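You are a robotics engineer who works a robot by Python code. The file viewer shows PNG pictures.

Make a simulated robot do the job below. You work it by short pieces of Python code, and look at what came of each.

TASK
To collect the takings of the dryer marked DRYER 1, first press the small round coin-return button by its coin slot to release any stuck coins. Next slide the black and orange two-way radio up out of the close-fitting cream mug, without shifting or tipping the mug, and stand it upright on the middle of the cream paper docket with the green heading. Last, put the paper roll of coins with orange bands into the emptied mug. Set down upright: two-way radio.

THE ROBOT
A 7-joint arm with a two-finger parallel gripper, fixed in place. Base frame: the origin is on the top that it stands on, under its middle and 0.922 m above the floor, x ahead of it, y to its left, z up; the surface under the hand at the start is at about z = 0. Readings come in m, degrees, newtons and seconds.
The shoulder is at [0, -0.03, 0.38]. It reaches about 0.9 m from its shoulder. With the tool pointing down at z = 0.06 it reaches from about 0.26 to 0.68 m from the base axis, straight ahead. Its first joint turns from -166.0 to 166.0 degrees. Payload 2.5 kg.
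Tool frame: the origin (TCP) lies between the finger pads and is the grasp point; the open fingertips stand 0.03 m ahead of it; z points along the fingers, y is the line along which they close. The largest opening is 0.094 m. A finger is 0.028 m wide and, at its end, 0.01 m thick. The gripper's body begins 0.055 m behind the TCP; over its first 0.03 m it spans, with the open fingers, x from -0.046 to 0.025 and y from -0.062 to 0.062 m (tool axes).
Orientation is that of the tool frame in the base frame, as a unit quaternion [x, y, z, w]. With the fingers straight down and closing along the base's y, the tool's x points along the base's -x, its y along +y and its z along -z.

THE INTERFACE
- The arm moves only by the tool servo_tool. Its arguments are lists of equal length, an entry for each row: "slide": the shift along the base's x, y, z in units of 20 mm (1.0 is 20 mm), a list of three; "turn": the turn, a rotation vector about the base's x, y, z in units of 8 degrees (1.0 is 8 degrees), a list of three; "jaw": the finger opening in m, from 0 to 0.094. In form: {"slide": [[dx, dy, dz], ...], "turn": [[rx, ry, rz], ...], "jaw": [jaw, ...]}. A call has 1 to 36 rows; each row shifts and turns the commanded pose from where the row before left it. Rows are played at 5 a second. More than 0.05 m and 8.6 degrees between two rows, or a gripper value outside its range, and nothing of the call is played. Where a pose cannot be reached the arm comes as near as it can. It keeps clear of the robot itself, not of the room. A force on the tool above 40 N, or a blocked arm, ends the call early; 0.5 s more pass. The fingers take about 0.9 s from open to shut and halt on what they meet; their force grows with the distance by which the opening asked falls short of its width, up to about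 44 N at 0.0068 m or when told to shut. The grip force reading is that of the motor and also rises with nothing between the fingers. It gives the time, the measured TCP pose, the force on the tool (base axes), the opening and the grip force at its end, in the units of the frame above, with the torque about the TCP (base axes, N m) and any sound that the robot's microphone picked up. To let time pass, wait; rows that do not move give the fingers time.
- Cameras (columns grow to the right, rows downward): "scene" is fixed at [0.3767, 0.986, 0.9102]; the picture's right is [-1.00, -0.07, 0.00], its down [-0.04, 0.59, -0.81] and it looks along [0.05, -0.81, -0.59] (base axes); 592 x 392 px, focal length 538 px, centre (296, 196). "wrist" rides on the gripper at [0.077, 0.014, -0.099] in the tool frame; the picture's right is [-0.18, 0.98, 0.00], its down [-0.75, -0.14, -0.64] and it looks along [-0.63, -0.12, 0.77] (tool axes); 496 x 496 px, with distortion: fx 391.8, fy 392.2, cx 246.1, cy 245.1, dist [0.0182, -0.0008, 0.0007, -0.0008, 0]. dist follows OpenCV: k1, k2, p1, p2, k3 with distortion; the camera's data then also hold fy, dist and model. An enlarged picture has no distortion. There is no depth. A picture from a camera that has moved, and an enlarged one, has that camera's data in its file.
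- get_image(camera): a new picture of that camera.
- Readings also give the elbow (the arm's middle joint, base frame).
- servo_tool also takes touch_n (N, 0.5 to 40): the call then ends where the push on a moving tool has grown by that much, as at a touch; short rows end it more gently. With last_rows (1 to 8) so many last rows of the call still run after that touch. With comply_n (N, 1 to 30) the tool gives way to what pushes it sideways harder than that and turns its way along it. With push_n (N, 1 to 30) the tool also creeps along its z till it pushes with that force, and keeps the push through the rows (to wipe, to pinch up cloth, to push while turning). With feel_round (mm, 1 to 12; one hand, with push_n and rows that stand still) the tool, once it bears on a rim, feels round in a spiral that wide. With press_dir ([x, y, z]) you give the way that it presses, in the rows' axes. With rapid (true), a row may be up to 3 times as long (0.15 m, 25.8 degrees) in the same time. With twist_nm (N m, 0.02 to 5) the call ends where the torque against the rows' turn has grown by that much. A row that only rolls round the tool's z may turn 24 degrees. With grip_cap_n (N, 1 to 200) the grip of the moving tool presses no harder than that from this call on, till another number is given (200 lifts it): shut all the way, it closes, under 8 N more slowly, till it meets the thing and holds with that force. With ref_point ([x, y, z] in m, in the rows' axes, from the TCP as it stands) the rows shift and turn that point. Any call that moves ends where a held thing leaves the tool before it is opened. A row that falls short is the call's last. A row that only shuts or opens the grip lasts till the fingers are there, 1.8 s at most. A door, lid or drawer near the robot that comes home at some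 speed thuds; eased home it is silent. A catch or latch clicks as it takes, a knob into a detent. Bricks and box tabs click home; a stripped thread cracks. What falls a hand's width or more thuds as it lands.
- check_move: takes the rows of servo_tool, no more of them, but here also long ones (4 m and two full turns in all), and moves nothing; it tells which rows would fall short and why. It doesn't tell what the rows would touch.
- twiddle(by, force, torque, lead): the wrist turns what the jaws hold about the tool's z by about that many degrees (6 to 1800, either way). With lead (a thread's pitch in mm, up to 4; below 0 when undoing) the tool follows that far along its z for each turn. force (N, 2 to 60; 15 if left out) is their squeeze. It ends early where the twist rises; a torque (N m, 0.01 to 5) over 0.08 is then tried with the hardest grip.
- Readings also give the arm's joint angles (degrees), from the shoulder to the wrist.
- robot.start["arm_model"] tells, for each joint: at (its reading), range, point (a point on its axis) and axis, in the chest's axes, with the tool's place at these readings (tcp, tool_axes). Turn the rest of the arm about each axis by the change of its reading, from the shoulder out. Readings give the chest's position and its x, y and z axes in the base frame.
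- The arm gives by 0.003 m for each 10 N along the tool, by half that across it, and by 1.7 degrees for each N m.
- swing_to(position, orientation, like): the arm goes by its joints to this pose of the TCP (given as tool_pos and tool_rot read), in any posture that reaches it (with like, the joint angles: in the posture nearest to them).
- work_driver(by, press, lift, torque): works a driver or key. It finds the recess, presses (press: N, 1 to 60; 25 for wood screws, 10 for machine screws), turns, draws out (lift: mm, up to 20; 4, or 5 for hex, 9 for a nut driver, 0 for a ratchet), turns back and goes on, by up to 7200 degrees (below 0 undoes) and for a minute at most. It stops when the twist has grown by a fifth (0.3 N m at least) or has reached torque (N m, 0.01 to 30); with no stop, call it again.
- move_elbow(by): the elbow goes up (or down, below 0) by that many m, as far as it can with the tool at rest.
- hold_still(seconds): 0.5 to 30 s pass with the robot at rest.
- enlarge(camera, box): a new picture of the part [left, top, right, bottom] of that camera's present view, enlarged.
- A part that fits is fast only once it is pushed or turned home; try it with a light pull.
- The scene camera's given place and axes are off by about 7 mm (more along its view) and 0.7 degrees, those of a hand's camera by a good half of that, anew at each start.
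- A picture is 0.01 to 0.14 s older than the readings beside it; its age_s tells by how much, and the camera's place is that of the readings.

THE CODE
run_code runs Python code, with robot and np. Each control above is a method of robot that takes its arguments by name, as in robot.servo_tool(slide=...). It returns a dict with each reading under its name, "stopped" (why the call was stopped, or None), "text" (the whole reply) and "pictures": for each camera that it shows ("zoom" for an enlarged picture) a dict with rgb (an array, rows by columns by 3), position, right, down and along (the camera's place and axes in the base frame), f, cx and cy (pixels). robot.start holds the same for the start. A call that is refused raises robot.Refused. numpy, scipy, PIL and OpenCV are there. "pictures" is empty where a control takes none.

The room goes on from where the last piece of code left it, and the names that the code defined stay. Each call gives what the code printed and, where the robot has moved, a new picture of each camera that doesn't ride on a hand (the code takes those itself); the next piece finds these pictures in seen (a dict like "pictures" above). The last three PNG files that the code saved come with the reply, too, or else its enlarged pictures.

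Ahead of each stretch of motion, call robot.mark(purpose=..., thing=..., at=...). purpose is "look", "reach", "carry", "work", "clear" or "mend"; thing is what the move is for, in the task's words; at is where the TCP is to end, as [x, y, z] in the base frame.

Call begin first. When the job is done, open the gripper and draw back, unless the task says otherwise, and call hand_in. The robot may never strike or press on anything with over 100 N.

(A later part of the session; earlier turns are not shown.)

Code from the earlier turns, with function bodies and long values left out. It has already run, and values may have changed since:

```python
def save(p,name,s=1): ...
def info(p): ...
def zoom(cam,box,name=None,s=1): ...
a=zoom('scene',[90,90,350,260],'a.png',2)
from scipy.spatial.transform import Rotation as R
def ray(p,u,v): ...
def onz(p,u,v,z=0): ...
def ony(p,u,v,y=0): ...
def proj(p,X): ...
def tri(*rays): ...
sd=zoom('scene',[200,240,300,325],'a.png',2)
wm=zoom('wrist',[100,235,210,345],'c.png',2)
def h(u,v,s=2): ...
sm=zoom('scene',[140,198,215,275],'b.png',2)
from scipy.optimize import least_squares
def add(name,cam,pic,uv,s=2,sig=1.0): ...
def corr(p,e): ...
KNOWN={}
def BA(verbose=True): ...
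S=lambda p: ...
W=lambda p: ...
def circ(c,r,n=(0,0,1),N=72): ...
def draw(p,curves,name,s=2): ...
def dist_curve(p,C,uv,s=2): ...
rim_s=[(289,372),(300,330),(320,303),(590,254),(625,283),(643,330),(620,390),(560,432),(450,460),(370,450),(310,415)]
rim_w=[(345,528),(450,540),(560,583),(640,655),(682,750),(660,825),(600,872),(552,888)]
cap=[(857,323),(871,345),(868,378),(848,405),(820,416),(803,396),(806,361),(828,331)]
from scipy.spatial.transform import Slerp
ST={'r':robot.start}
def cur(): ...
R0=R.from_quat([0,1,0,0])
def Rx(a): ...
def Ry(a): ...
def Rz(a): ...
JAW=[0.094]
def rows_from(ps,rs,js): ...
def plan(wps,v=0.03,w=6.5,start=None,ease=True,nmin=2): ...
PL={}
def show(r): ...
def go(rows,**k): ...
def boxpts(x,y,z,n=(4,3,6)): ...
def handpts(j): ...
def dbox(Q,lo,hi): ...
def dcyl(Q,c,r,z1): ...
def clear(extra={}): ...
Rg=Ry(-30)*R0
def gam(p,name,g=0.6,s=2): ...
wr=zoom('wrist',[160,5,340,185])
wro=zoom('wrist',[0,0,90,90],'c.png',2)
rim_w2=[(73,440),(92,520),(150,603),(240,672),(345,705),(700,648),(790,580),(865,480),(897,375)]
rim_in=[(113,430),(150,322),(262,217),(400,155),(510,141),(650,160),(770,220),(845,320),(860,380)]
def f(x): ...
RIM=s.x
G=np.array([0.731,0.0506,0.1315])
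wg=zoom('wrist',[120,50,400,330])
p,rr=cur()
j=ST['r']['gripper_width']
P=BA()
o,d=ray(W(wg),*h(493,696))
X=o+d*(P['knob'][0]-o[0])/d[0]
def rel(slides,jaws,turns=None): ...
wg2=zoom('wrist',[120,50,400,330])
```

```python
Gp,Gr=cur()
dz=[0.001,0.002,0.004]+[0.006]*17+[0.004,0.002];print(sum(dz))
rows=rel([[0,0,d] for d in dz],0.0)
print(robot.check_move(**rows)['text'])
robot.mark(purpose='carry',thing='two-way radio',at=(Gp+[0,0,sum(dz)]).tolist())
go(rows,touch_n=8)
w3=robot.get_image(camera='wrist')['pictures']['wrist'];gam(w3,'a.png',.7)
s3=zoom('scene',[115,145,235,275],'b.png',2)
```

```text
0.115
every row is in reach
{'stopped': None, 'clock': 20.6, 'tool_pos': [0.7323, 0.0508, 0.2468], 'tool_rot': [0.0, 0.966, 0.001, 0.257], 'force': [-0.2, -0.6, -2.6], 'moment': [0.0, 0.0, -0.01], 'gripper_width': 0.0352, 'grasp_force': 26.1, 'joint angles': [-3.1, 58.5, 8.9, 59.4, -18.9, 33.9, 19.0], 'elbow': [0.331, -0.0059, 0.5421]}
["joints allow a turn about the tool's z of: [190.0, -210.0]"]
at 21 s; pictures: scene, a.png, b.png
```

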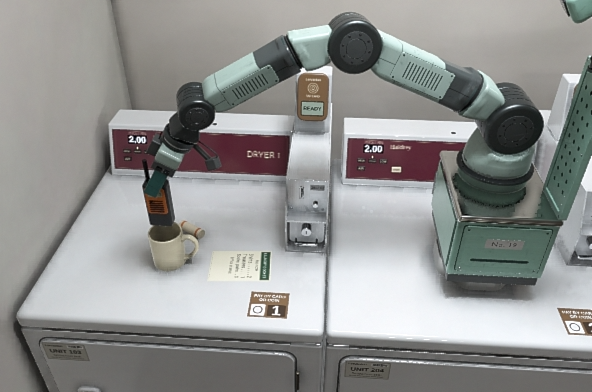

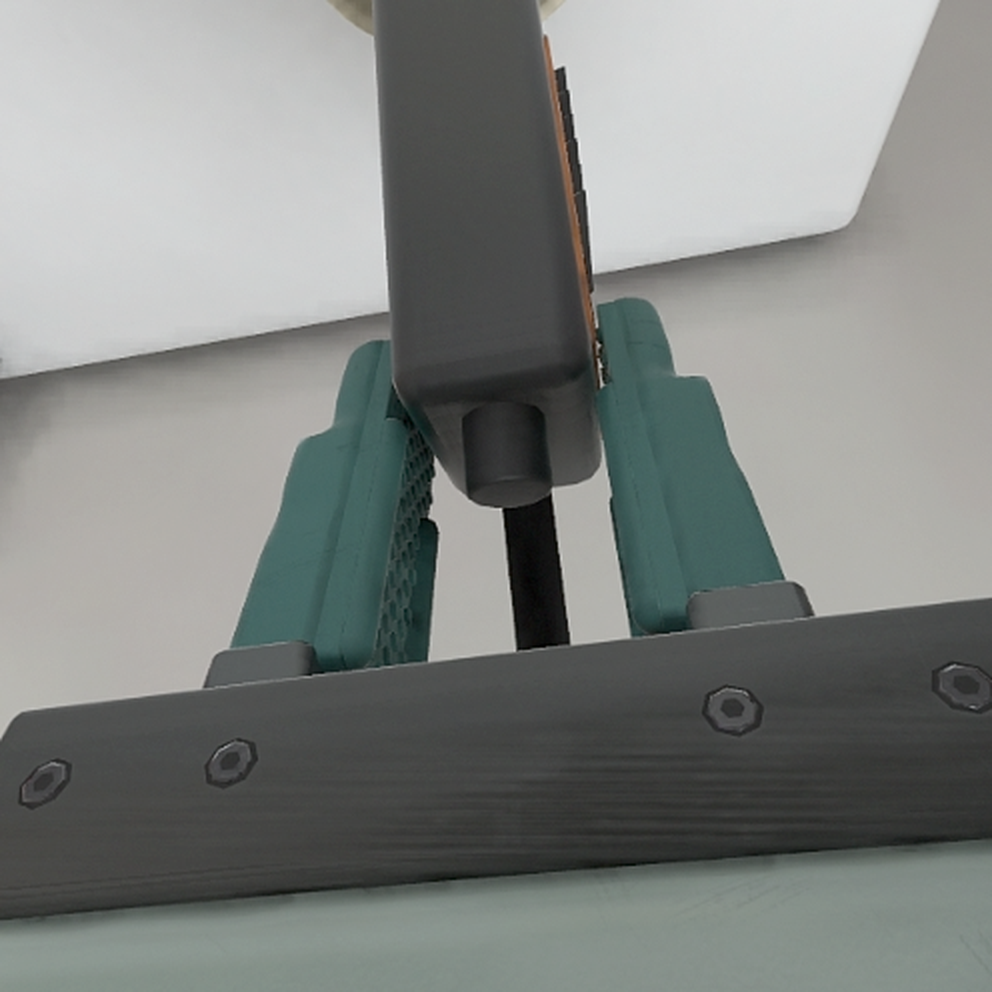

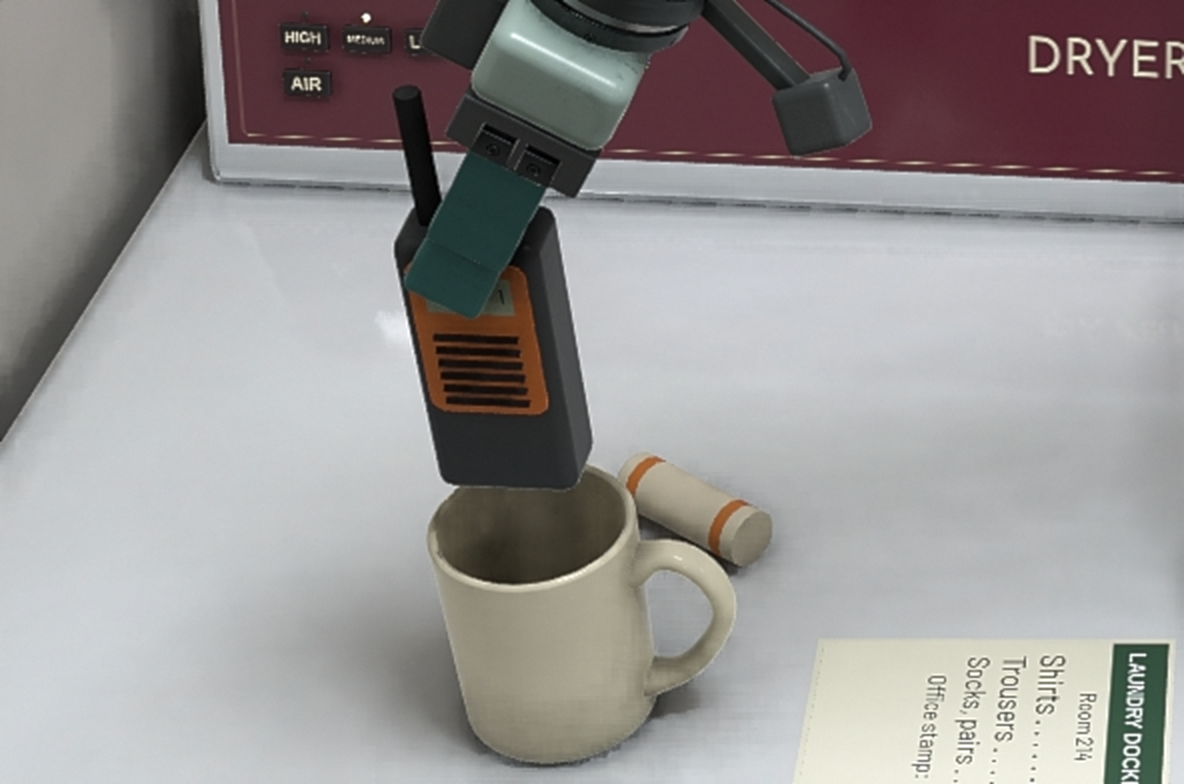

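```python
DK=[P['d_foot_front'],P['d_head_back'],P['d_head_front'],onz(S(sd),*h(248,101))];DC=np.mean(DK,0);print('docket',DC)
p,rr=cur()
print('radio bottom front',ony(S(s3),*h(507,488),0.0508+0.014), 'antenna',ony(S(s3),*h(406,93),0.051))
def f(x):
    C=circ(x[:3],x[3],N=200);C2=circ(x[:3],x[4],N=200)
    return [dist_curve(S(sm),C,u) for u in rim_s]+[dist_curve(W(wm),C,u)*.5 for u in rim_w]+[dist_curve(W(wr),C,u) for u in rim_w2]+[dist_curve(W(wr),C2,u) for u in rim_in]
s=least_squares(f,RIM,x_scale=.01);print('rim',s.x);RIM=s.x
off=RIM[:2]-Gp[:2];print(off)
D=np.r_[DC[:2]-off,0.1225];print(D)
rows=plan([([0.62,D[1],0.243],rr,0),([D[0]+0.004,D[1],0.195],rr,0),(D+[0,0,0.014],rr,0)],v=0.024)
clear()
for q in PL['p']:
    Q=q+boxpts((-.019,.037),(-.017,.017),(-.123,0));print(round(dcyl(Q,RIM,.04,.097),3),round(dbox(Q,[.655,.04,0],[.70,.075,.09]),3),end=' | ')
print(robot.check_move(**rows)['text'])
```

```text
docket [0.5674 0.0504 0.0005]
radio bottom front [0.7405 0.0648 0.126 ] antenna [0.7554 0.051  0.2929]
rim [0.7389 0.0497 0.0954 0.0395 0.036 ]
[0.0088 0.0007]
[0.5586 0.0497 0.1225]
[0.7323 0.0508 0.2468] 0.0 box 0.155 top 0.214 mug 0.118 {}
[0.7239 0.0507 0.2468] 0.0 box 0.148 top 0.214 mug 0.118 {}
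[0.7075 0.0505 0.2467] 0.0 box 0.135 top 0.214 mug 0.118 {}
[0.6839 0.0501 0.2462] 0.0 box 0.116 top 0.213 mug 0.118 {}
[0.6615 0.0499 0.2455] 0.0 box 0.101 top 0.212 mug 0.122 {}
[0.6404 0.0497 0.2444] 0.0 box 0.089 top 0.211 mug 0.128 {}
[0.6205 0.0497 0.243 ] 0.0 box 0.081 top 0.210 mug 0.137 {}
[0.5994 0.0497 0.236 ] 0.0 box 0.073 top 0.203 mug 0.141 {}
[0.5786 0.0497 0.2206] 0.0 box 0.062 top 0.188 mug 0.141 {}
[0.5647 0.0497 0.2018] 0.0 box 0.051 top 0.169 mug 0.138 {}
[0.561  0.0497 0.1832] 0.0 box 0.040 top 0.150 mug 0.130 {}
[0.5592 0.0497 0.1612] 0.0 box 0.021 top 0.128 mug 0.122 {}
[0.5586 0.0497 0.145 ] 0.0 box 0.014 top 0.112 mug 0.117 {}
[0.5586 0.0497 0.1365] 0.0 box 0.014 top 0.103 mug 0.115 {}
0.027 0.036 | 0.027 0.034 | 0.027 0.034 | 0.026 0.033 | 0.025 0.032 | 0.033 0.031 | 0.047 0.03 | 0.065 0.03 | 0.083 0.04 | 0.097 0.053 | 0.101 0.057 | 0.103 0.059 | 0.103 0.059 | 0.103 0.059 | every row is in reach
at 21 s; pictures: scene
```

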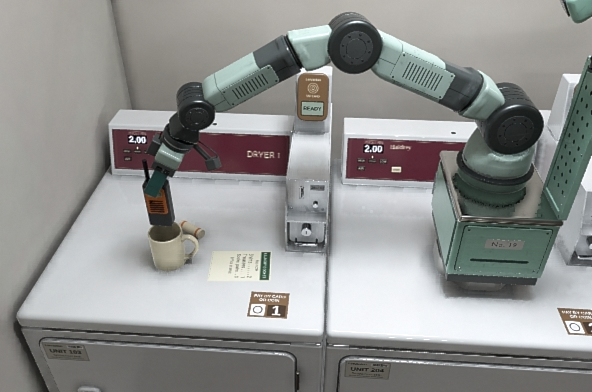

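```python
robot.mark(purpose='carry',thing='two-way radio',at=D.tolist())
Dc=D+[0.001,0.0005,0]
go(plan([([0.62,Dc[1],0.243],rr,0),([Dc[0]+0.004,Dc[1],0.195],rr,0),(Dc+[0,0,0.014],rr,0)],v=0.022))
w4=robot.get_image(camera='wrist')['pictures']['wrist'];gam(w4,'a.png',.8)
s4=zoom('scene',[190,185,300,295])
p,rr=cur();c=p[:2]+off
fp=np.array([[c[0]+a*.027,c[1]+b*.016,0] for a,b in[(1,1),(1,-1),(-1,-1),(-1,1),(1,1)]])
draw(S(s4),[fp,fp+[0,0,p[2]-.1228],np.array([DK[0],DK[1]]),np.array([DK[2],DK[3]])],'b.png')
```

```text
{'stopped': None, 'clock': 23.7, 'tool_pos': [0.5569, 0.0502, 0.1329], 'tool_rot': [-0.001, 0.966, 0.001, 0.258], 'force': [0.0, 0.1, -2.6], 'moment': [0.03, 0.01, 0.03], 'gripper_width': 0.0316, 'grasp_force': 25.9, 'joint angles': [-19.0, 49.3, -11.8, 107.9, -21.8, -6.3, 35.7], 'elbow': [0.2864, 0.0612, 0.5905]}
["joints allow a turn about the tool's z of: [290.0, -310.0]"]
at 24 s; pictures: scene, a.png, b.png
```

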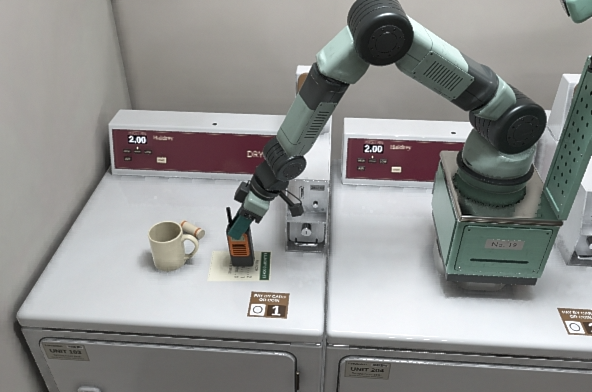

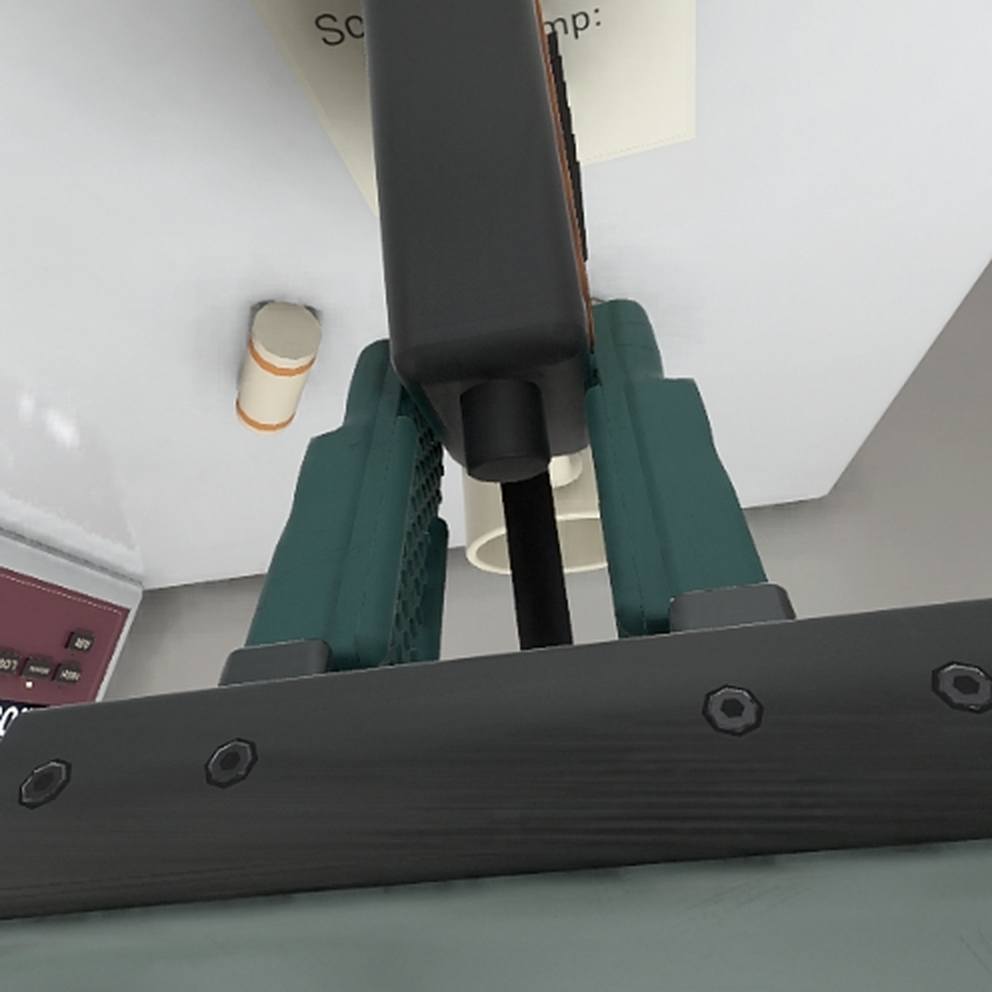

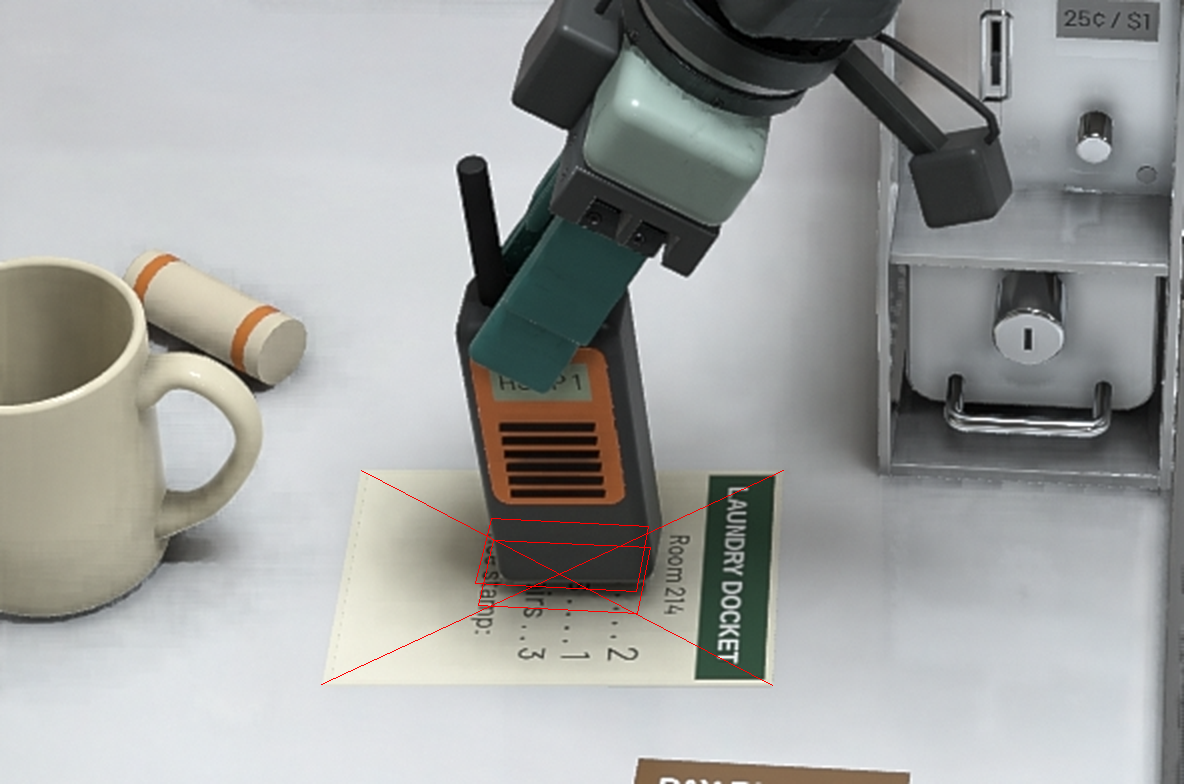

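```python
s5=zoom('scene',[205,202,275,272],'a.png',2)
w5=zoom('wrist',[120,50,400,330]);gam(w5,'b.png',.7)
wro2=zoom('wrist',[95,138,185,228],'c.png',2)
```

```text
at 24 s; pictures: a.png, b.png, c.png
```

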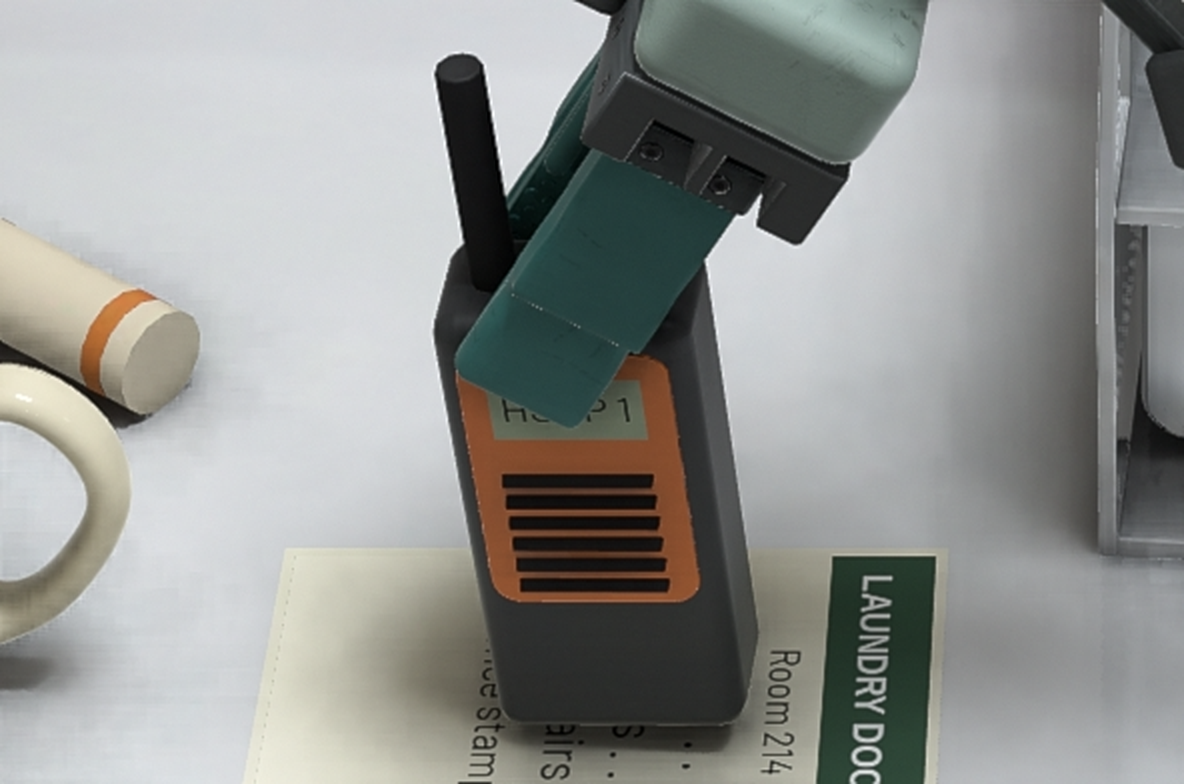

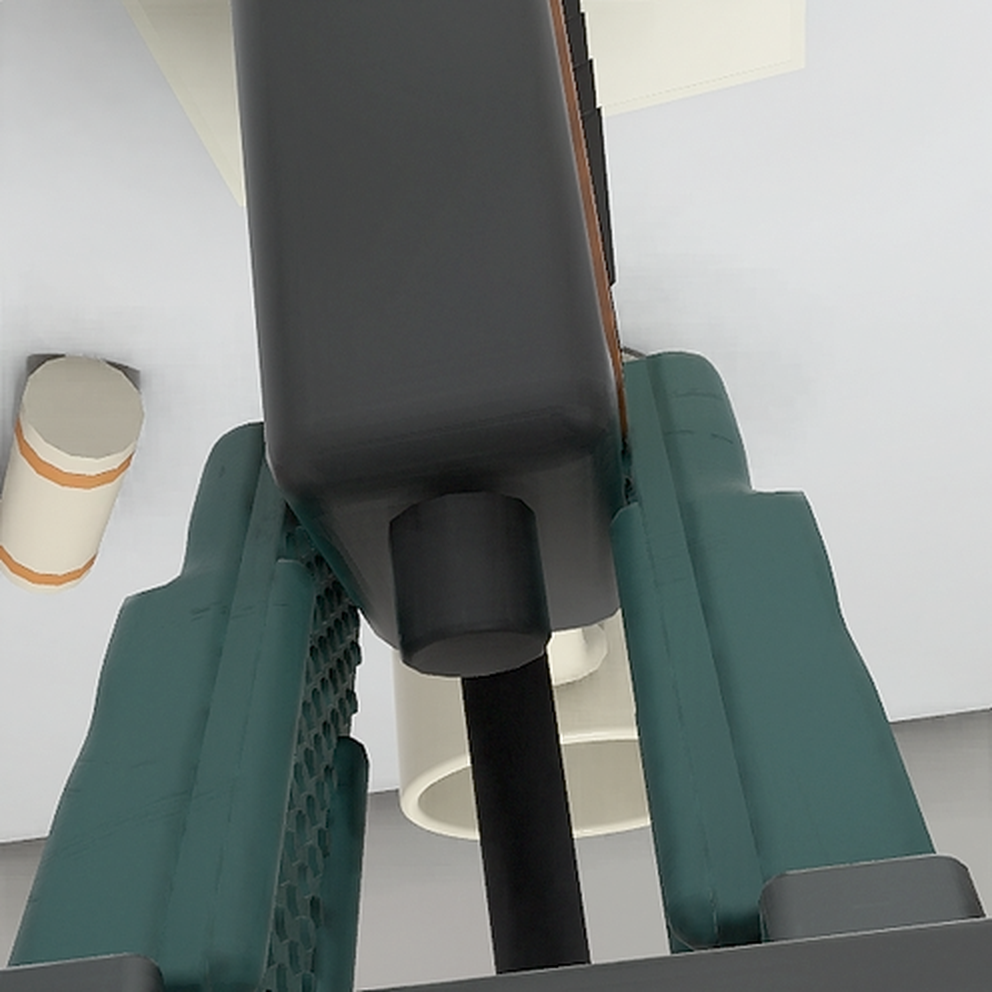

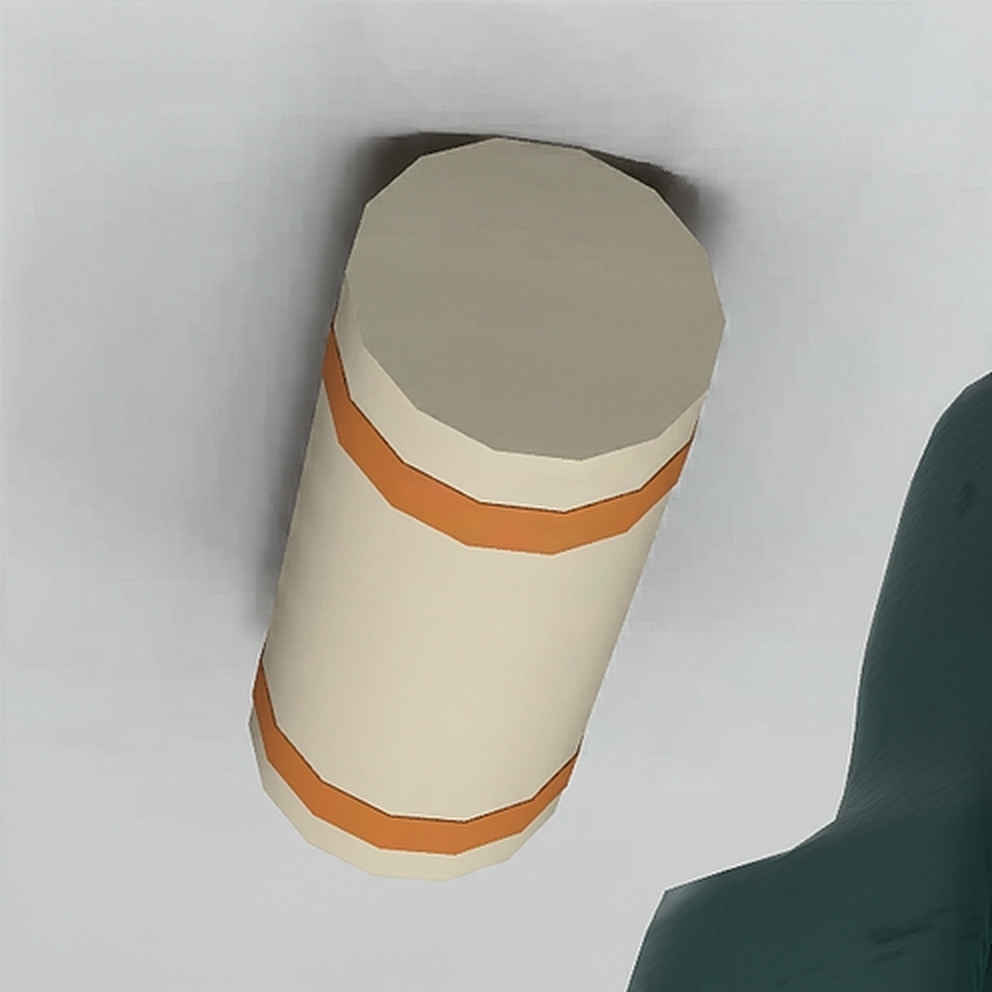

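```python
yf=0.0502+0.0165
F=lambda u,y=yf,pic=s5:ony(S(pic),*h(*u),y)
def ang(a,b): d=b-a;return np.degrees(np.arctan2(d[2],d[0]))
print('ribs',ang(F((653,475)),F((502,475))),ang(F((669,591)),F((520,591))))
print('ribs vert',ang(F((520,591)),F((502,475))),ang(F((669,591)),F((653,475))))
print('plate edges',ang(F((490,580)),F((457,380))),ang(F((699,585)),F((669,375))))
print('bottom',ang(F((730,724)),F((515,723))),F((515,723),yf-.002),F((730,724),yf-.002))
print('ant',F((459,67),0.0502))
print('before ribs',ang(F((518,338),pic=s3),F((433,334),pic=s3)))
print('docket corner from wrist',onz(W(w5),*h(806,67)),P['d_foot_front'])
```

```text
ribs -3.6201952510855877 -3.7577685521332196
ribs vert 87.20558813898117 87.10603982202841
plate edges 86.94035837325606 86.7190175970964
bottom -3.5601832185020323 [0.5825 0.0647 0.0097] [0.5362 0.0647 0.0126]
ant [0.5848 0.0502 0.1748]
before ribs 0.22544597177453093
docket corner from wrist [0.6352 0.1076 0.    ] [0.6374 0.108  0.0008]
at 24 s; pictures: none, as the robot has not moved
```

```python
sl=[[0.0003,0,-0.0015]]*3+[[0,0,-0.0012]]*10
tn=[[0,-1.1/8,0]]*3+[[0,0,0]]*10
robot.mark(purpose='carry',thing='two-way radio',at=[0.558,0.050,0.122])
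go(rel(sl,0.0,tn),touch_n=4)
s6=zoom('scene',[205,204,275,274],'a.png',2)
w6=zoom('wrist',[120,50,400,330]);gam(w6,'b.png',.7)
```

```text
{'stopped': "stopped in row 8: the force on the tool changed by as much as was asked; the commanded pose now lies on the row's line, as far along as the tool got", 'clock': 25.8, 'tool_pos': [0.5585, 0.0512, 0.1278], 'tool_rot': [0.0, 0.958, 0.004, 0.285], 'force': [-0.7, -0.4, -0.5], 'moment': [0.02, -0.03, 0.0], 'gripper_width': 0.0316, 'grasp_force': 26.2, 'joint angles': [-22.4, 50.8, -15.9, 109.5, -19.2, -12.6, 35.7], 'elbow': [0.2882, 0.0795, 0.5832]}
["joints allow a turn about the tool's z of: [290.0, -300.0]", "stopped in row 8: the force on the tool changed by as much as was asked; the commanded pose now lies on the row's line, as far along as the tool got"]
at 26 s; pictures: scene, a.png, b.png
```

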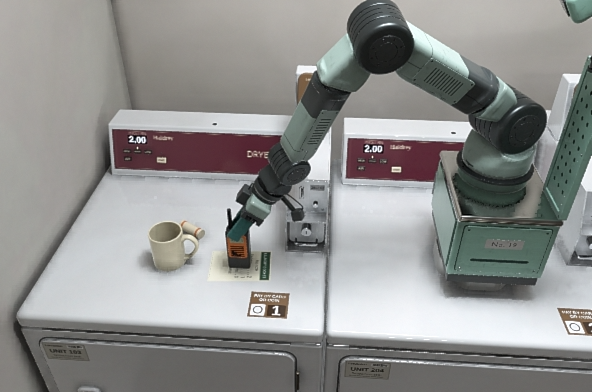

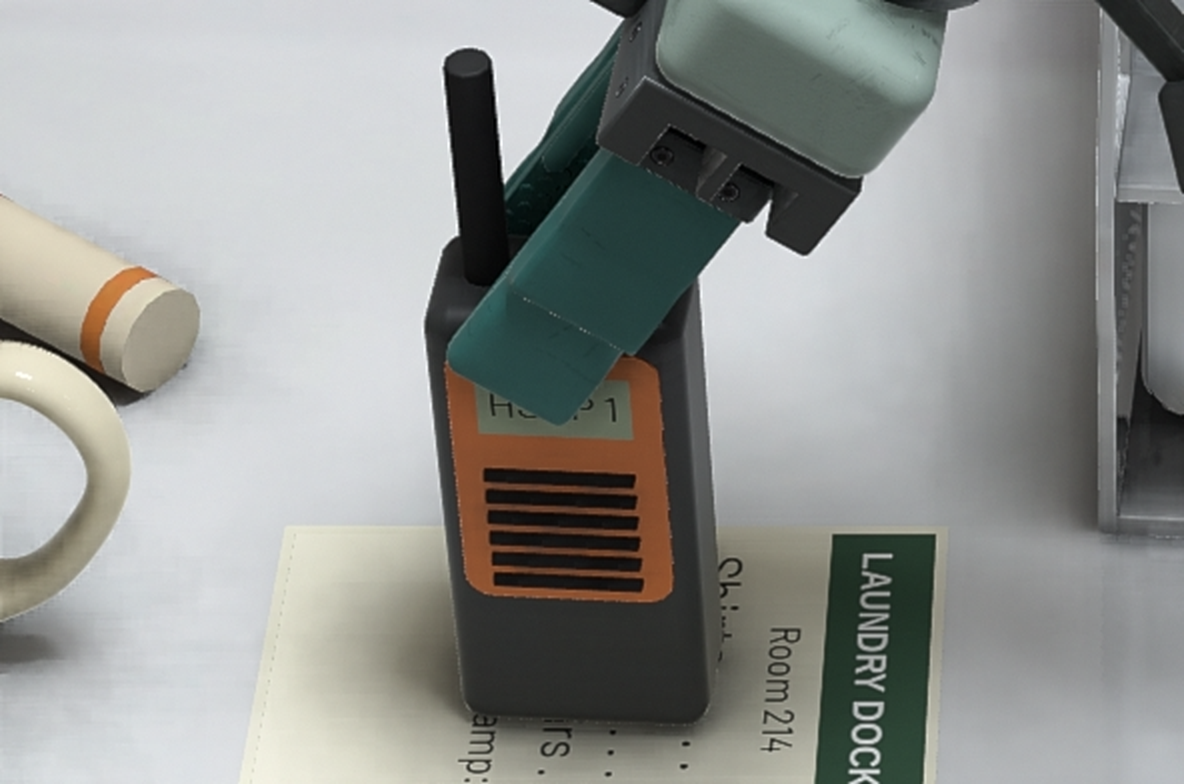

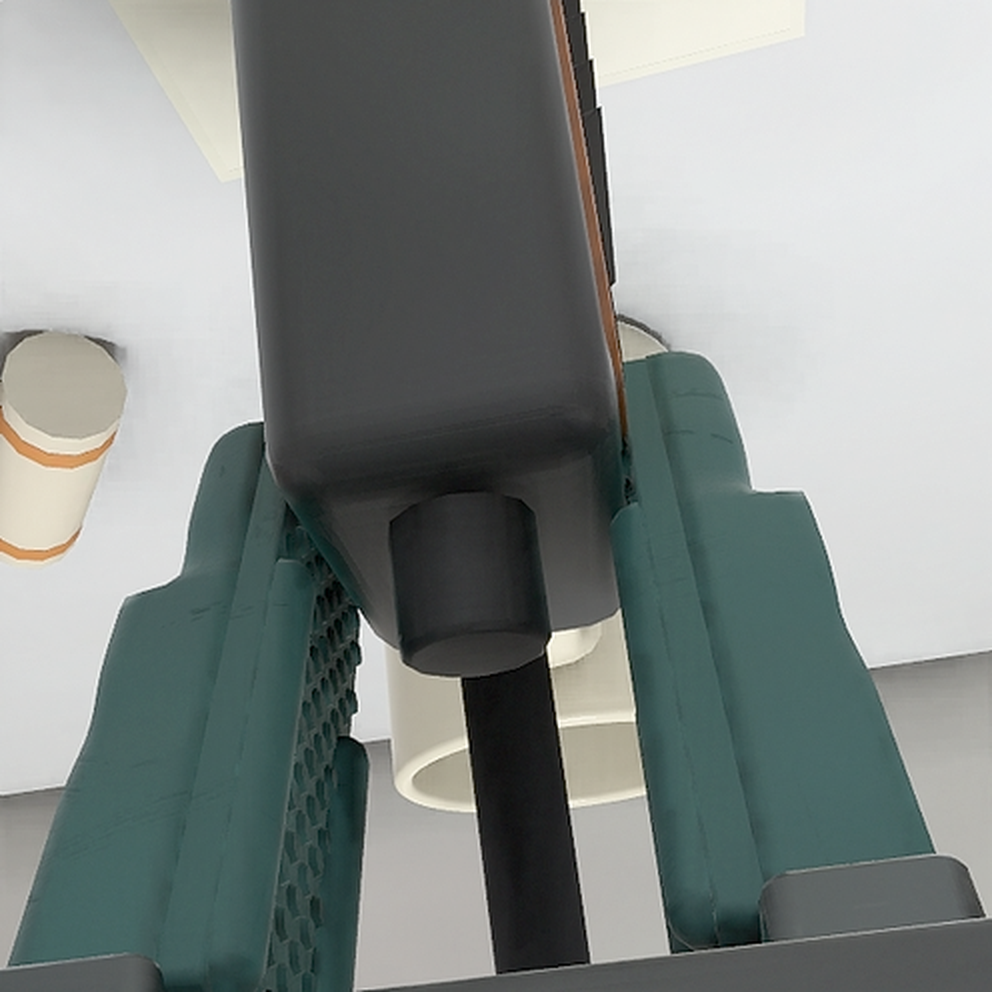

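```python
p0=np.array([0.4644,0.2389,0.3174])
for n,u,dy in [('darkbox low',(690,447),0.02),('darkbox top',(695,335),-0.0),('green l',(735,440),0.04),('green r',(880,440),0.04),('flange l',(716,285),0),('flange r',(905,300),0),('wrist l',(680,70),0),('wrist r',(940,100),0.0),('cap c',(852,133),0.055),('cam',(1093,343),0.014),('cam',(1038,398),0.025),('cam',(1045,298),0.0),('cam',(995,355),0.02),('neck l',(715,235),0),('neck r',(918,255),0)]:
    print(n,R0.inv().apply(ony(S(a),*h(*u),p0[1]+dy)-p0))
o,d=ray(S(a),*h(852,133));X=o+d*(p0[2]+0.205-o[2])/d[2];print('cap',X-p0)
cap_w=[(500,137),(582,149),(657,190),(708,253),(725,322),(708,388),(657,440),(580,461),(495,451),(416,409),(364,345),(346,272),(366,204),(421,155)]
far_w=[(265,788),(312,843),(375,874),(446,880),(508,862)]
far_w2=[(245,278),(313,360),(408,414),(514,438),(612,430),(683,390),(717,320)]
def f(x):
    ax=np.array([np.cos(x[4]),np.sin(x[4]),0]);c=x[:3]
    C=circ(c,x[3],ax,N=200);C2=circ(c+x[5]*ax,x[3],ax,N=200)
    return [dist_curve(S(sm),C,u) for u in cap]+[dist_curve(W(wro2),C,u)*.5 for u in cap_w]+[dist_curve(W(wro2),C2,u)*.5 for u in far_w]+[dist_curve(W(wro),C2,u)*.25 for u in far_w2]+[dist_curve(S(sm),C2,u) for u in[(612,260),(628,235),(648,225),(665,226)]]+[(x[2]-x[3])*3000]
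s=least_squares(f,[0.679,-0.043,0.0125,0.0125,-0.55,0.07],x_scale=[.01,.01,.01,.01,1,.01]);print(s.x,np.degrees(s.x[4]),np.round(s.fun,1));ROLL=s.x
print('radio base front',onz(S(s6),*h(475,714),0.0015),onz(S(s6),*h(695,724),0.0015),'ribs',ang(F((635,475),pic=s6),F((484,468),pic=s6)))
print('panel foot',onz(S(a),*h(400,400)))
```

```text
darkbox low [-0.0463  0.02   -0.0658]
darkbox top [-0.0454  0.     -0.102 ]
green l [-0.0259  0.04   -0.084 ]
green r [ 0.0261  0.04   -0.0867]
flange l [-0.0365  0.     -0.1239]
flange r [ 0.032   0.     -0.1206]
wrist l [-0.0443  0.     -0.2092]
wrist r [ 0.0445  0.     -0.2012]
cap c [ 0.0201  0.055  -0.2168]
cam [ 0.1002  0.014  -0.1144]
cam [ 0.0815  0.025  -0.0973]
cam [ 0.0824  0.     -0.1237]
cam [ 0.0657  0.02   -0.1116]
neck l [-0.0357  0.     -0.1447]
neck r [ 0.0368  0.     -0.1396]
cap [-0.0177  0.0329  0.205 ]
[ 0.6814 -0.0433  0.0116  0.0128 -0.5518  0.0691] -31.61827870264998 [ 1.9  0.9  0.1  1.1  2.3  0.5  2.2  2.9  1.   1.1  1.1  0.7  0.2  0.1
  0.2  0.4  0.4  0.4  0.4  0.   0.7  1.2  0.4  1.1  1.4  1.4  0.8  0.3
  0.2  0.3  0.3  0.4  0.1  0.1  0.4  1.5  0.8  0.7 -3.5]
radio base front [0.5923 0.061  0.0015] [0.5448 0.0606 0.0015] ribs -0.14260053311272322
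panel foot [ 0.8129 -0.3152  0.    ]
at 26 s; pictures: none, as the robot has not moved
```

```python
c0=np.array([0.6805,-0.043,0.0125]);th=ROLL[4];av=np.array([np.cos(th),np.sin(th),0]);up=np.array([0,0,1.])
def pickpose(c0,av,al=18,ell=0.017,zc=0.0015):
    al=np.radians(al);z=np.sin(al)*av-np.cos(al)*up;x=np.cos(al)*av+np.sin(al)*up
    Rp=R.from_matrix(np.array([x,np.cross(z,x),z]).T)
    corner=np.r_[(c0+ell*av)[:2],zc+0.028*np.sin(al)]
    return corner-0.014*x-0.03*z,Rp
PK,Rp=pickpose(c0,av);print(PK)
zp=Rp.apply([0,0,1]);prek=PK-0.05*zp
p,rr=cur()
EX={'radio':lambda Q:dbox(Q,[.54,.032,0],[.596,.066,.13]),'ant':lambda Q:dcyl(Q,np.array([.583,.05]),.005,.172)}
m2=Slerp([0,1],R.concatenate([rr,Rp]));print(np.degrees((Rp*rr.inv()).as_rotvec()))
JAW[0]=0.052
upw=p+[-0.003,0,0.09]
wps=[(upw,rr,0.052),([0.635,-0.04,0.21],m2(.45),0.05),([0.652,-0.04,0.15],m2(.85),0.048),(prek,Rp,0.046)]
rows=plan(wps,v=0.03,w=8.3);clear(EX)
print(robot.check_move(**rows)['text'])
# pose at the mug
def mugrot(psi,b): return Rz(psi)*Ry(-b)*R0
Rm=mugrot(45,68);M=np.r_[RIM[:2],0.108]-0.012*np.array([.707,.707,0])
L1=PK+[0,0,0.06];m3=Slerp([0,1],R.concatenate([Rp,Rm]));print(np.degrees((Rm*Rp.inv()).as_rotvec()))
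allp=[p]+[w[0] for w in wps]+[PK,L1,[0.69,-0.02,0.16],M+[0,0,0.08],M];allr=[rr]+[w[1] for w in wps]+[Rp,Rp,m3(.5),Rm,Rm]
print(robot.check_move(**rows_from(allp,allr,[0.05]*len(allp)))['text'])
JAW[0]=0.0
```

```text
[ 0.6757 -0.0401  0.0344]
[-65.109   17.7927 135.7658]
[0.5585 0.0512 0.1278] 0.052 box 0.000 top 0.095 mug 0.115 {'radio': np.float64(0.007), 'ant': np.float64(0.02)}
[0.5576 0.0512 0.1405] 0.052 box 0.011 top 0.107 mug 0.118 {'radio': np.float64(0.007), 'ant': np.float64(0.02)}
[0.5564 0.0512 0.1668] 0.052 box 0.018 top 0.134 mug 0.128 {'radio': np.float64(0.008), 'ant': np.float64(0.02)}
[0.5556 0.0512 0.2011] 0.052 box 0.049 top 0.168 mug 0.146 {'radio': np.float64(0.039), 'ant': np.float64(0.022)}
[0.5555 0.0512 0.2176] 0.052 box 0.056 top 0.185 mug 0.157 {'radio': np.float64(0.055), 'ant': np.float64(0.03)}
[0.5577 0.0484 0.2177] 0.052 box 0.045 top 0.183 mug 0.154 {'radio': np.float64(0.054), 'ant': np.float64(0.029)}
[0.5644 0.0396 0.2174] 0.052 box 0.038 top 0.181 mug 0.148 {'radio': np.float64(0.051), 'ant': np.float64(0.021)}
[0.5745 0.0267 0.2168] 0.051 box 0.038 top 0.178 mug 0.142 {'radio': np.float64(0.048), 'ant': np.float64(0.012)}
[0.5868 0.0113 0.216 ] 0.051 box 0.037 top 0.176 mug 0.136 {'radio': np.float64(0.046), 'ant': np.float64(0.009)}
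[ 0.5999 -0.0047  0.215 ] 0.051 box 0.040 top 0.174 mug 0.130 {'radio': np.float64(0.046), 'ant': np.float64(0.022)}
[ 0.6127 -0.0195  0.2138] 0.051 box 0.049 top 0.172 mug 0.125 {'radio': np.float64(0.053), 'ant': np.float64(0.038)}
[ 0.6238 -0.0315  0.2125] 0.05 box 0.063 top 0.170 mug 0.122 {'radio': np.float64(0.059), 'ant': np.float64(0.052)}
[ 0.632  -0.0387  0.211 ] 0.05 box 0.080 top 0.169 mug 0.120 {'radio': np.float64(0.064), 'ant': np.float64(0.061)}
[ 0.6363 -0.04    0.2092] 0.05 box 0.096 top 0.167 mug 0.116 {'radio': np.float64(0.066), 'ant': np.float64(0.065)}
[ 0.6392 -0.04    0.2058] 0.05 box 0.103 top 0.164 mug 0.110 {'radio': np.float64(0.066), 'ant': np.float64(0.068)}
[ 0.6415 -0.04    0.2006] 0.049 box 0.106 top 0.160 mug 0.103 {'radio': np.float64(0.067), 'ant': np.float64(0.072)}
[ 0.6434 -0.04    0.1937] 0.049 box 0.105 top 0.154 mug 0.094 {'radio': np.float64(0.069), 'ant': np.float64(0.072)}
[ 0.6452 -0.04    0.1853] 0.049 box 0.100 top 0.145 mug 0.084 {'radio': np.float64(0.072), 'ant': np.float64(0.07)}
[ 0.647  -0.04    0.1755] 0.049 box 0.092 top 0.136 mug 0.074 {'radio': np.float64(0.076), 'ant': np.float64(0.067)}
[ 0.649  -0.04    0.1644] 0.048 box 0.087 top 0.126 mug 0.063 {'radio': np.float64(0.079), 'ant': np.float64(0.062)}
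[ 0.6515 -0.04    0.1521] 0.048 box 0.085 top 0.114 mug 0.054 {'radio': np.float64(0.073), 'ant': np.float64(0.056)}
[ 0.6547 -0.0389  0.1353] 0.047 box 0.082 top 0.099 mug 0.045 {'radio': np.float64(0.058), 'ant': np.float64(0.043)}
[ 0.6585 -0.0358  0.1103] 0.047 box 0.080 top 0.076 mug 0.039 {'radio': np.float64(0.038), 'ant': np.float64(0.026)}
[ 0.6612 -0.0332  0.0914] 0.046 box 0.080 top 0.058 mug 0.032 {'radio': np.float64(0.026), 'ant': np.float64(0.019)}
[ 0.6626 -0.032   0.0819] 0.046 box 0.079 top 0.049 mug 0.030 {'radio': np.float64(0.016), 'ant': np.float64(0.015)}
every row is in reach
[ 95.8134  11.24   -81.1763]
every row is in reach
at 26 s; pictures: scene
```

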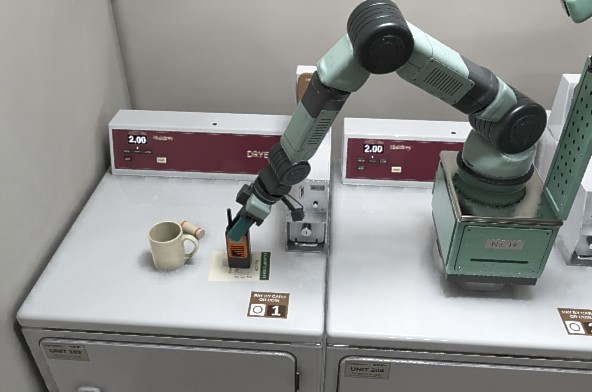

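```python
def handpts(j):
    f=[]
    for s_ in(1,-1):
        f+=[boxpts((-.014,.014),(s_*j/2,s_*(j/2+.0105)),(0.008,.03)),boxpts((-.014,.014),(s_*j/2,s_*(j/2+.015)),(-.055,.008))]
    return np.vstack(f+[boxpts((-.046,.026),(-.055,.055),(-.115,-.055),(5,9,5)),boxpts((-.037,.037),(-.037,.037),(-.16,-.115),(5,5,4)),boxpts((-.05,.05),(-.05,.05),(-.25,-.165),(5,7,7)),boxpts((.063,.102),(-.003,.032),(-.128,-.093),(3,3,3))])
p,rr=cur()
upw=p+[-0.003,0,0.10]
robot.mark(purpose='clear',thing='two-way radio',at=upw.tolist())
op=rel([[0,0,0]]*2,[0.038,0.052]);JAW[0]=0.052
rows=plan([(upw,rr,0.052)],v=0.024)
go({k:op[k]+rows[k] for k in op},grip_cap_n=200)
s7=zoom('scene',[195,205,285,290])
draw(S(s7),[np.array([DK[0],DK[1]]),np.array([DK[2],DK[3]]),np.array([[DC[0]+a_*.027,DC[1]+b_*.016,0] for a_,b_ in[(1,1),(1,-1),(-1,-1),(-1,1),(1,1)]])],'a.png')
p,rr=cur();m2=Slerp([0,1],R.concatenate([rr,Rp]))
prek=PK+[-0.004,0.0025,0.045]
wps=[([0.635,-0.04,0.225],m2(.45),0.05),([0.662,-0.042,0.15],m2(.85),0.048),(prek,Rp,0.046)]
rows=plan(wps+[(PK,Rp,.046)],v=0.03,w=8.3);clear(EX)
```

```text
{'stopped': None, 'clock': 28.5, 'tool_pos': [0.5547, 0.0509, 0.2282], 'tool_rot': [0.0, 0.958, 0.004, 0.286], 'force': [0.5, -0.5, 0.0], 'moment': [0.0, 0.03, 0.01], 'gripper_width': 0.0515, 'grasp_force': 0.0, 'joint angles': [-18.2, 36.5, -10.3, 111.7, -22.1, -0.6, 33.7], 'elbow': [0.2369, 0.0397, 0.6534]}
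["joints allow a turn about the tool's z of: [320.0, -280.0]"]
[0.5547 0.0509 0.2282] 0.052 box 0.073 top 0.195 mug 0.164 {'radio': np.float64(0.066), 'ant': np.float64(0.037)}
[0.559  0.0454 0.2282] 0.052 box 0.068 top 0.195 mug 0.162 {'radio': np.float64(0.065), 'ant': np.float64(0.034)}
[0.5673 0.0345 0.2282] 0.052 box 0.059 top 0.193 mug 0.156 {'radio': np.float64(0.064), 'ant': np.float64(0.025)}
[0.5793 0.0187 0.228 ] 0.052 box 0.057 top 0.191 mug 0.149 {'radio': np.float64(0.061), 'ant': np.float64(0.02)}
[0.5906 0.004  0.2278] 0.051 box 0.058 top 0.189 mug 0.143 {'radio': np.float64(0.059), 'ant': np.float64(0.021)}
[ 0.6012 -0.0093  0.2274] 0.051 box 0.061 top 0.188 mug 0.138 {'radio': np.float64(0.06), 'ant': np.float64(0.033)}
[ 0.6108 -0.0207  0.227 ] 0.051 box 0.068 top 0.186 mug 0.135 {'radio': np.float64(0.065), 'ant': np.float64(0.045)}
[ 0.6194 -0.0299  0.2265] 0.051 box 0.079 top 0.185 mug 0.133 {'radio': np.float64(0.071), 'ant': np.float64(0.054)}
[ 0.627  -0.0363  0.2259] 0.05 box 0.092 top 0.184 mug 0.132 {'radio': np.float64(0.074), 'ant': np.float64(0.062)}
[ 0.6333 -0.0397  0.2252] 0.05 box 0.108 top 0.183 mug 0.130 {'radio': np.float64(0.076), 'ant': np.float64(0.068)}
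[ 0.6384 -0.0403  0.2237] 0.05 box 0.114 top 0.182 mug 0.127 {'radio': np.float64(0.077), 'ant': np.float64(0.072)}
[ 0.6428 -0.0408  0.2189] 0.05 box 0.119 top 0.178 mug 0.120 {'radio': np.float64(0.077), 'ant': np.float64(0.076)}
[ 0.6466 -0.0412  0.2113] 0.049 box 0.123 top 0.171 mug 0.111 {'radio': np.float64(0.077), 'ant': np.float64(0.079)}
[ 0.65   -0.0415  0.2012] 0.049 box 0.119 top 0.162 mug 0.099 {'radio': np.float64(0.077), 'ant': np.float64(0.08)}
[ 0.6532 -0.0417  0.1892] 0.049 box 0.115 top 0.150 mug 0.085 {'radio': np.float64(0.079), 'ant': np.float64(0.075)}
[ 0.6563 -0.0419  0.1756] 0.048 box 0.111 top 0.136 mug 0.071 {'radio': np.float64(0.083), 'ant': np.float64(0.07)}
[ 0.6596 -0.042   0.1608] 0.048 box 0.109 top 0.123 mug 0.057 {'radio': np.float64(0.083), 'ant': np.float64(0.065)}
[ 0.6631 -0.0419  0.1449] 0.048 box 0.107 top 0.108 mug 0.045 {'radio': np.float64(0.07), 'ant': np.float64(0.061)}
[ 0.6668 -0.04    0.1213] 0.047 box 0.106 top 0.086 mug 0.038 {'radio': np.float64(0.053), 'ant': np.float64(0.054)}
[ 0.6703 -0.0379  0.0928] 0.046 box 0.103 top 0.059 mug 0.033 {'radio': np.float64(0.04), 'ant': np.float64(0.042)}
[ 0.6732 -0.0379  0.0645] 0.046 box 0.099 top 0.032 mug 0.029 {'radio': np.float64(0.032), 'ant': np.float64(0.039)}
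[ 0.675  -0.0392  0.0446] 0.046 box 0.095 top 0.012 mug 0.017 {'radio': np.float64(0.028), 'ant': np.float64(0.026)}
[ 0.6757 -0.0401  0.0344] 0.046 box 0.093 top 0.001 mug 0.015 {'radio': np.float64(0.027), 'ant': np.float64(0.023)}
at 29 s; pictures: scene, a.png
```

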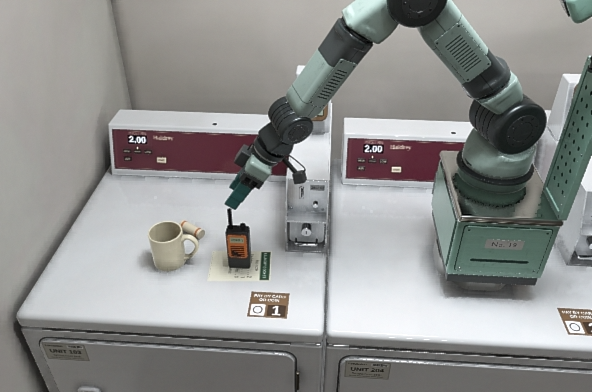

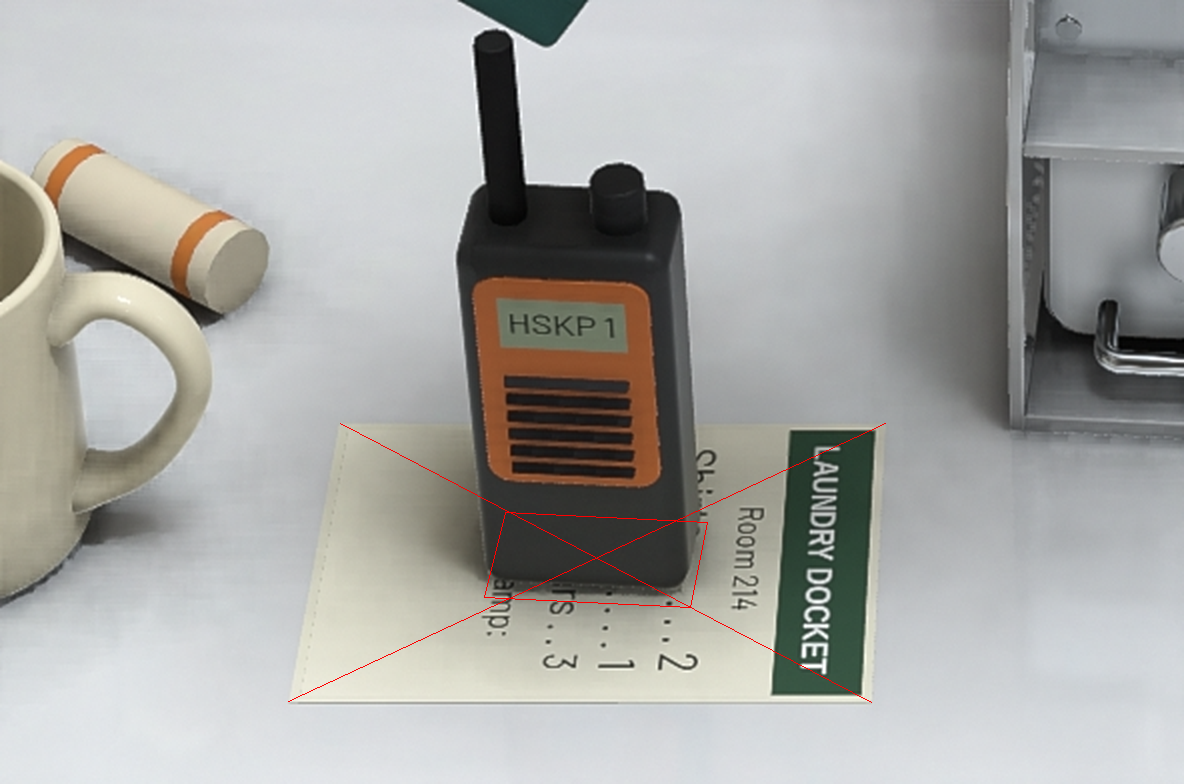

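```python
wps=[([0.632,-0.04,0.235],m2(.4),0.05),([0.662,-0.042,0.15],m2(.85),0.048),(prek,Rp,0.046)]
rows=plan(wps,v=0.026,w=8.0);print(len(rows['jaw']),robot.check_move(**rows)['text'])
robot.mark(purpose='reach',thing='paper roll of coins',at=prek.tolist())
go(rows)
w8=robot.get_image(camera='wrist')['pictures']['wrist']
draw(W(w8),[circ(c0,.0126,av),circ(c0+.069*av,.0126,av)],'a.png')
s8=zoom('scene',[140,150,270,280],'b.png',2)
```

```text
21 every row is in reach
{'stopped': None, 'clock': 33.2, 'tool_pos': [0.6728, -0.0383, 0.0795], 'tool_rot': [0.95, -0.269, 0.15, 0.04], 'force': [0.2, -0.1, -0.3], 'moment': [0.03, 0.04, -0.03], 'gripper_width': 0.0456, 'grasp_force': 0.1, 'joint angles': [16.0, 76.6, 39.2, 62.6, -68.5, 47.9, -108.9], 'elbow': [0.3571, -0.1083, 0.4378]}
["joints allow a turn about the tool's z of: [340.0, -60.0]"]
at 33 s; pictures: scene, a.png, b.png
```

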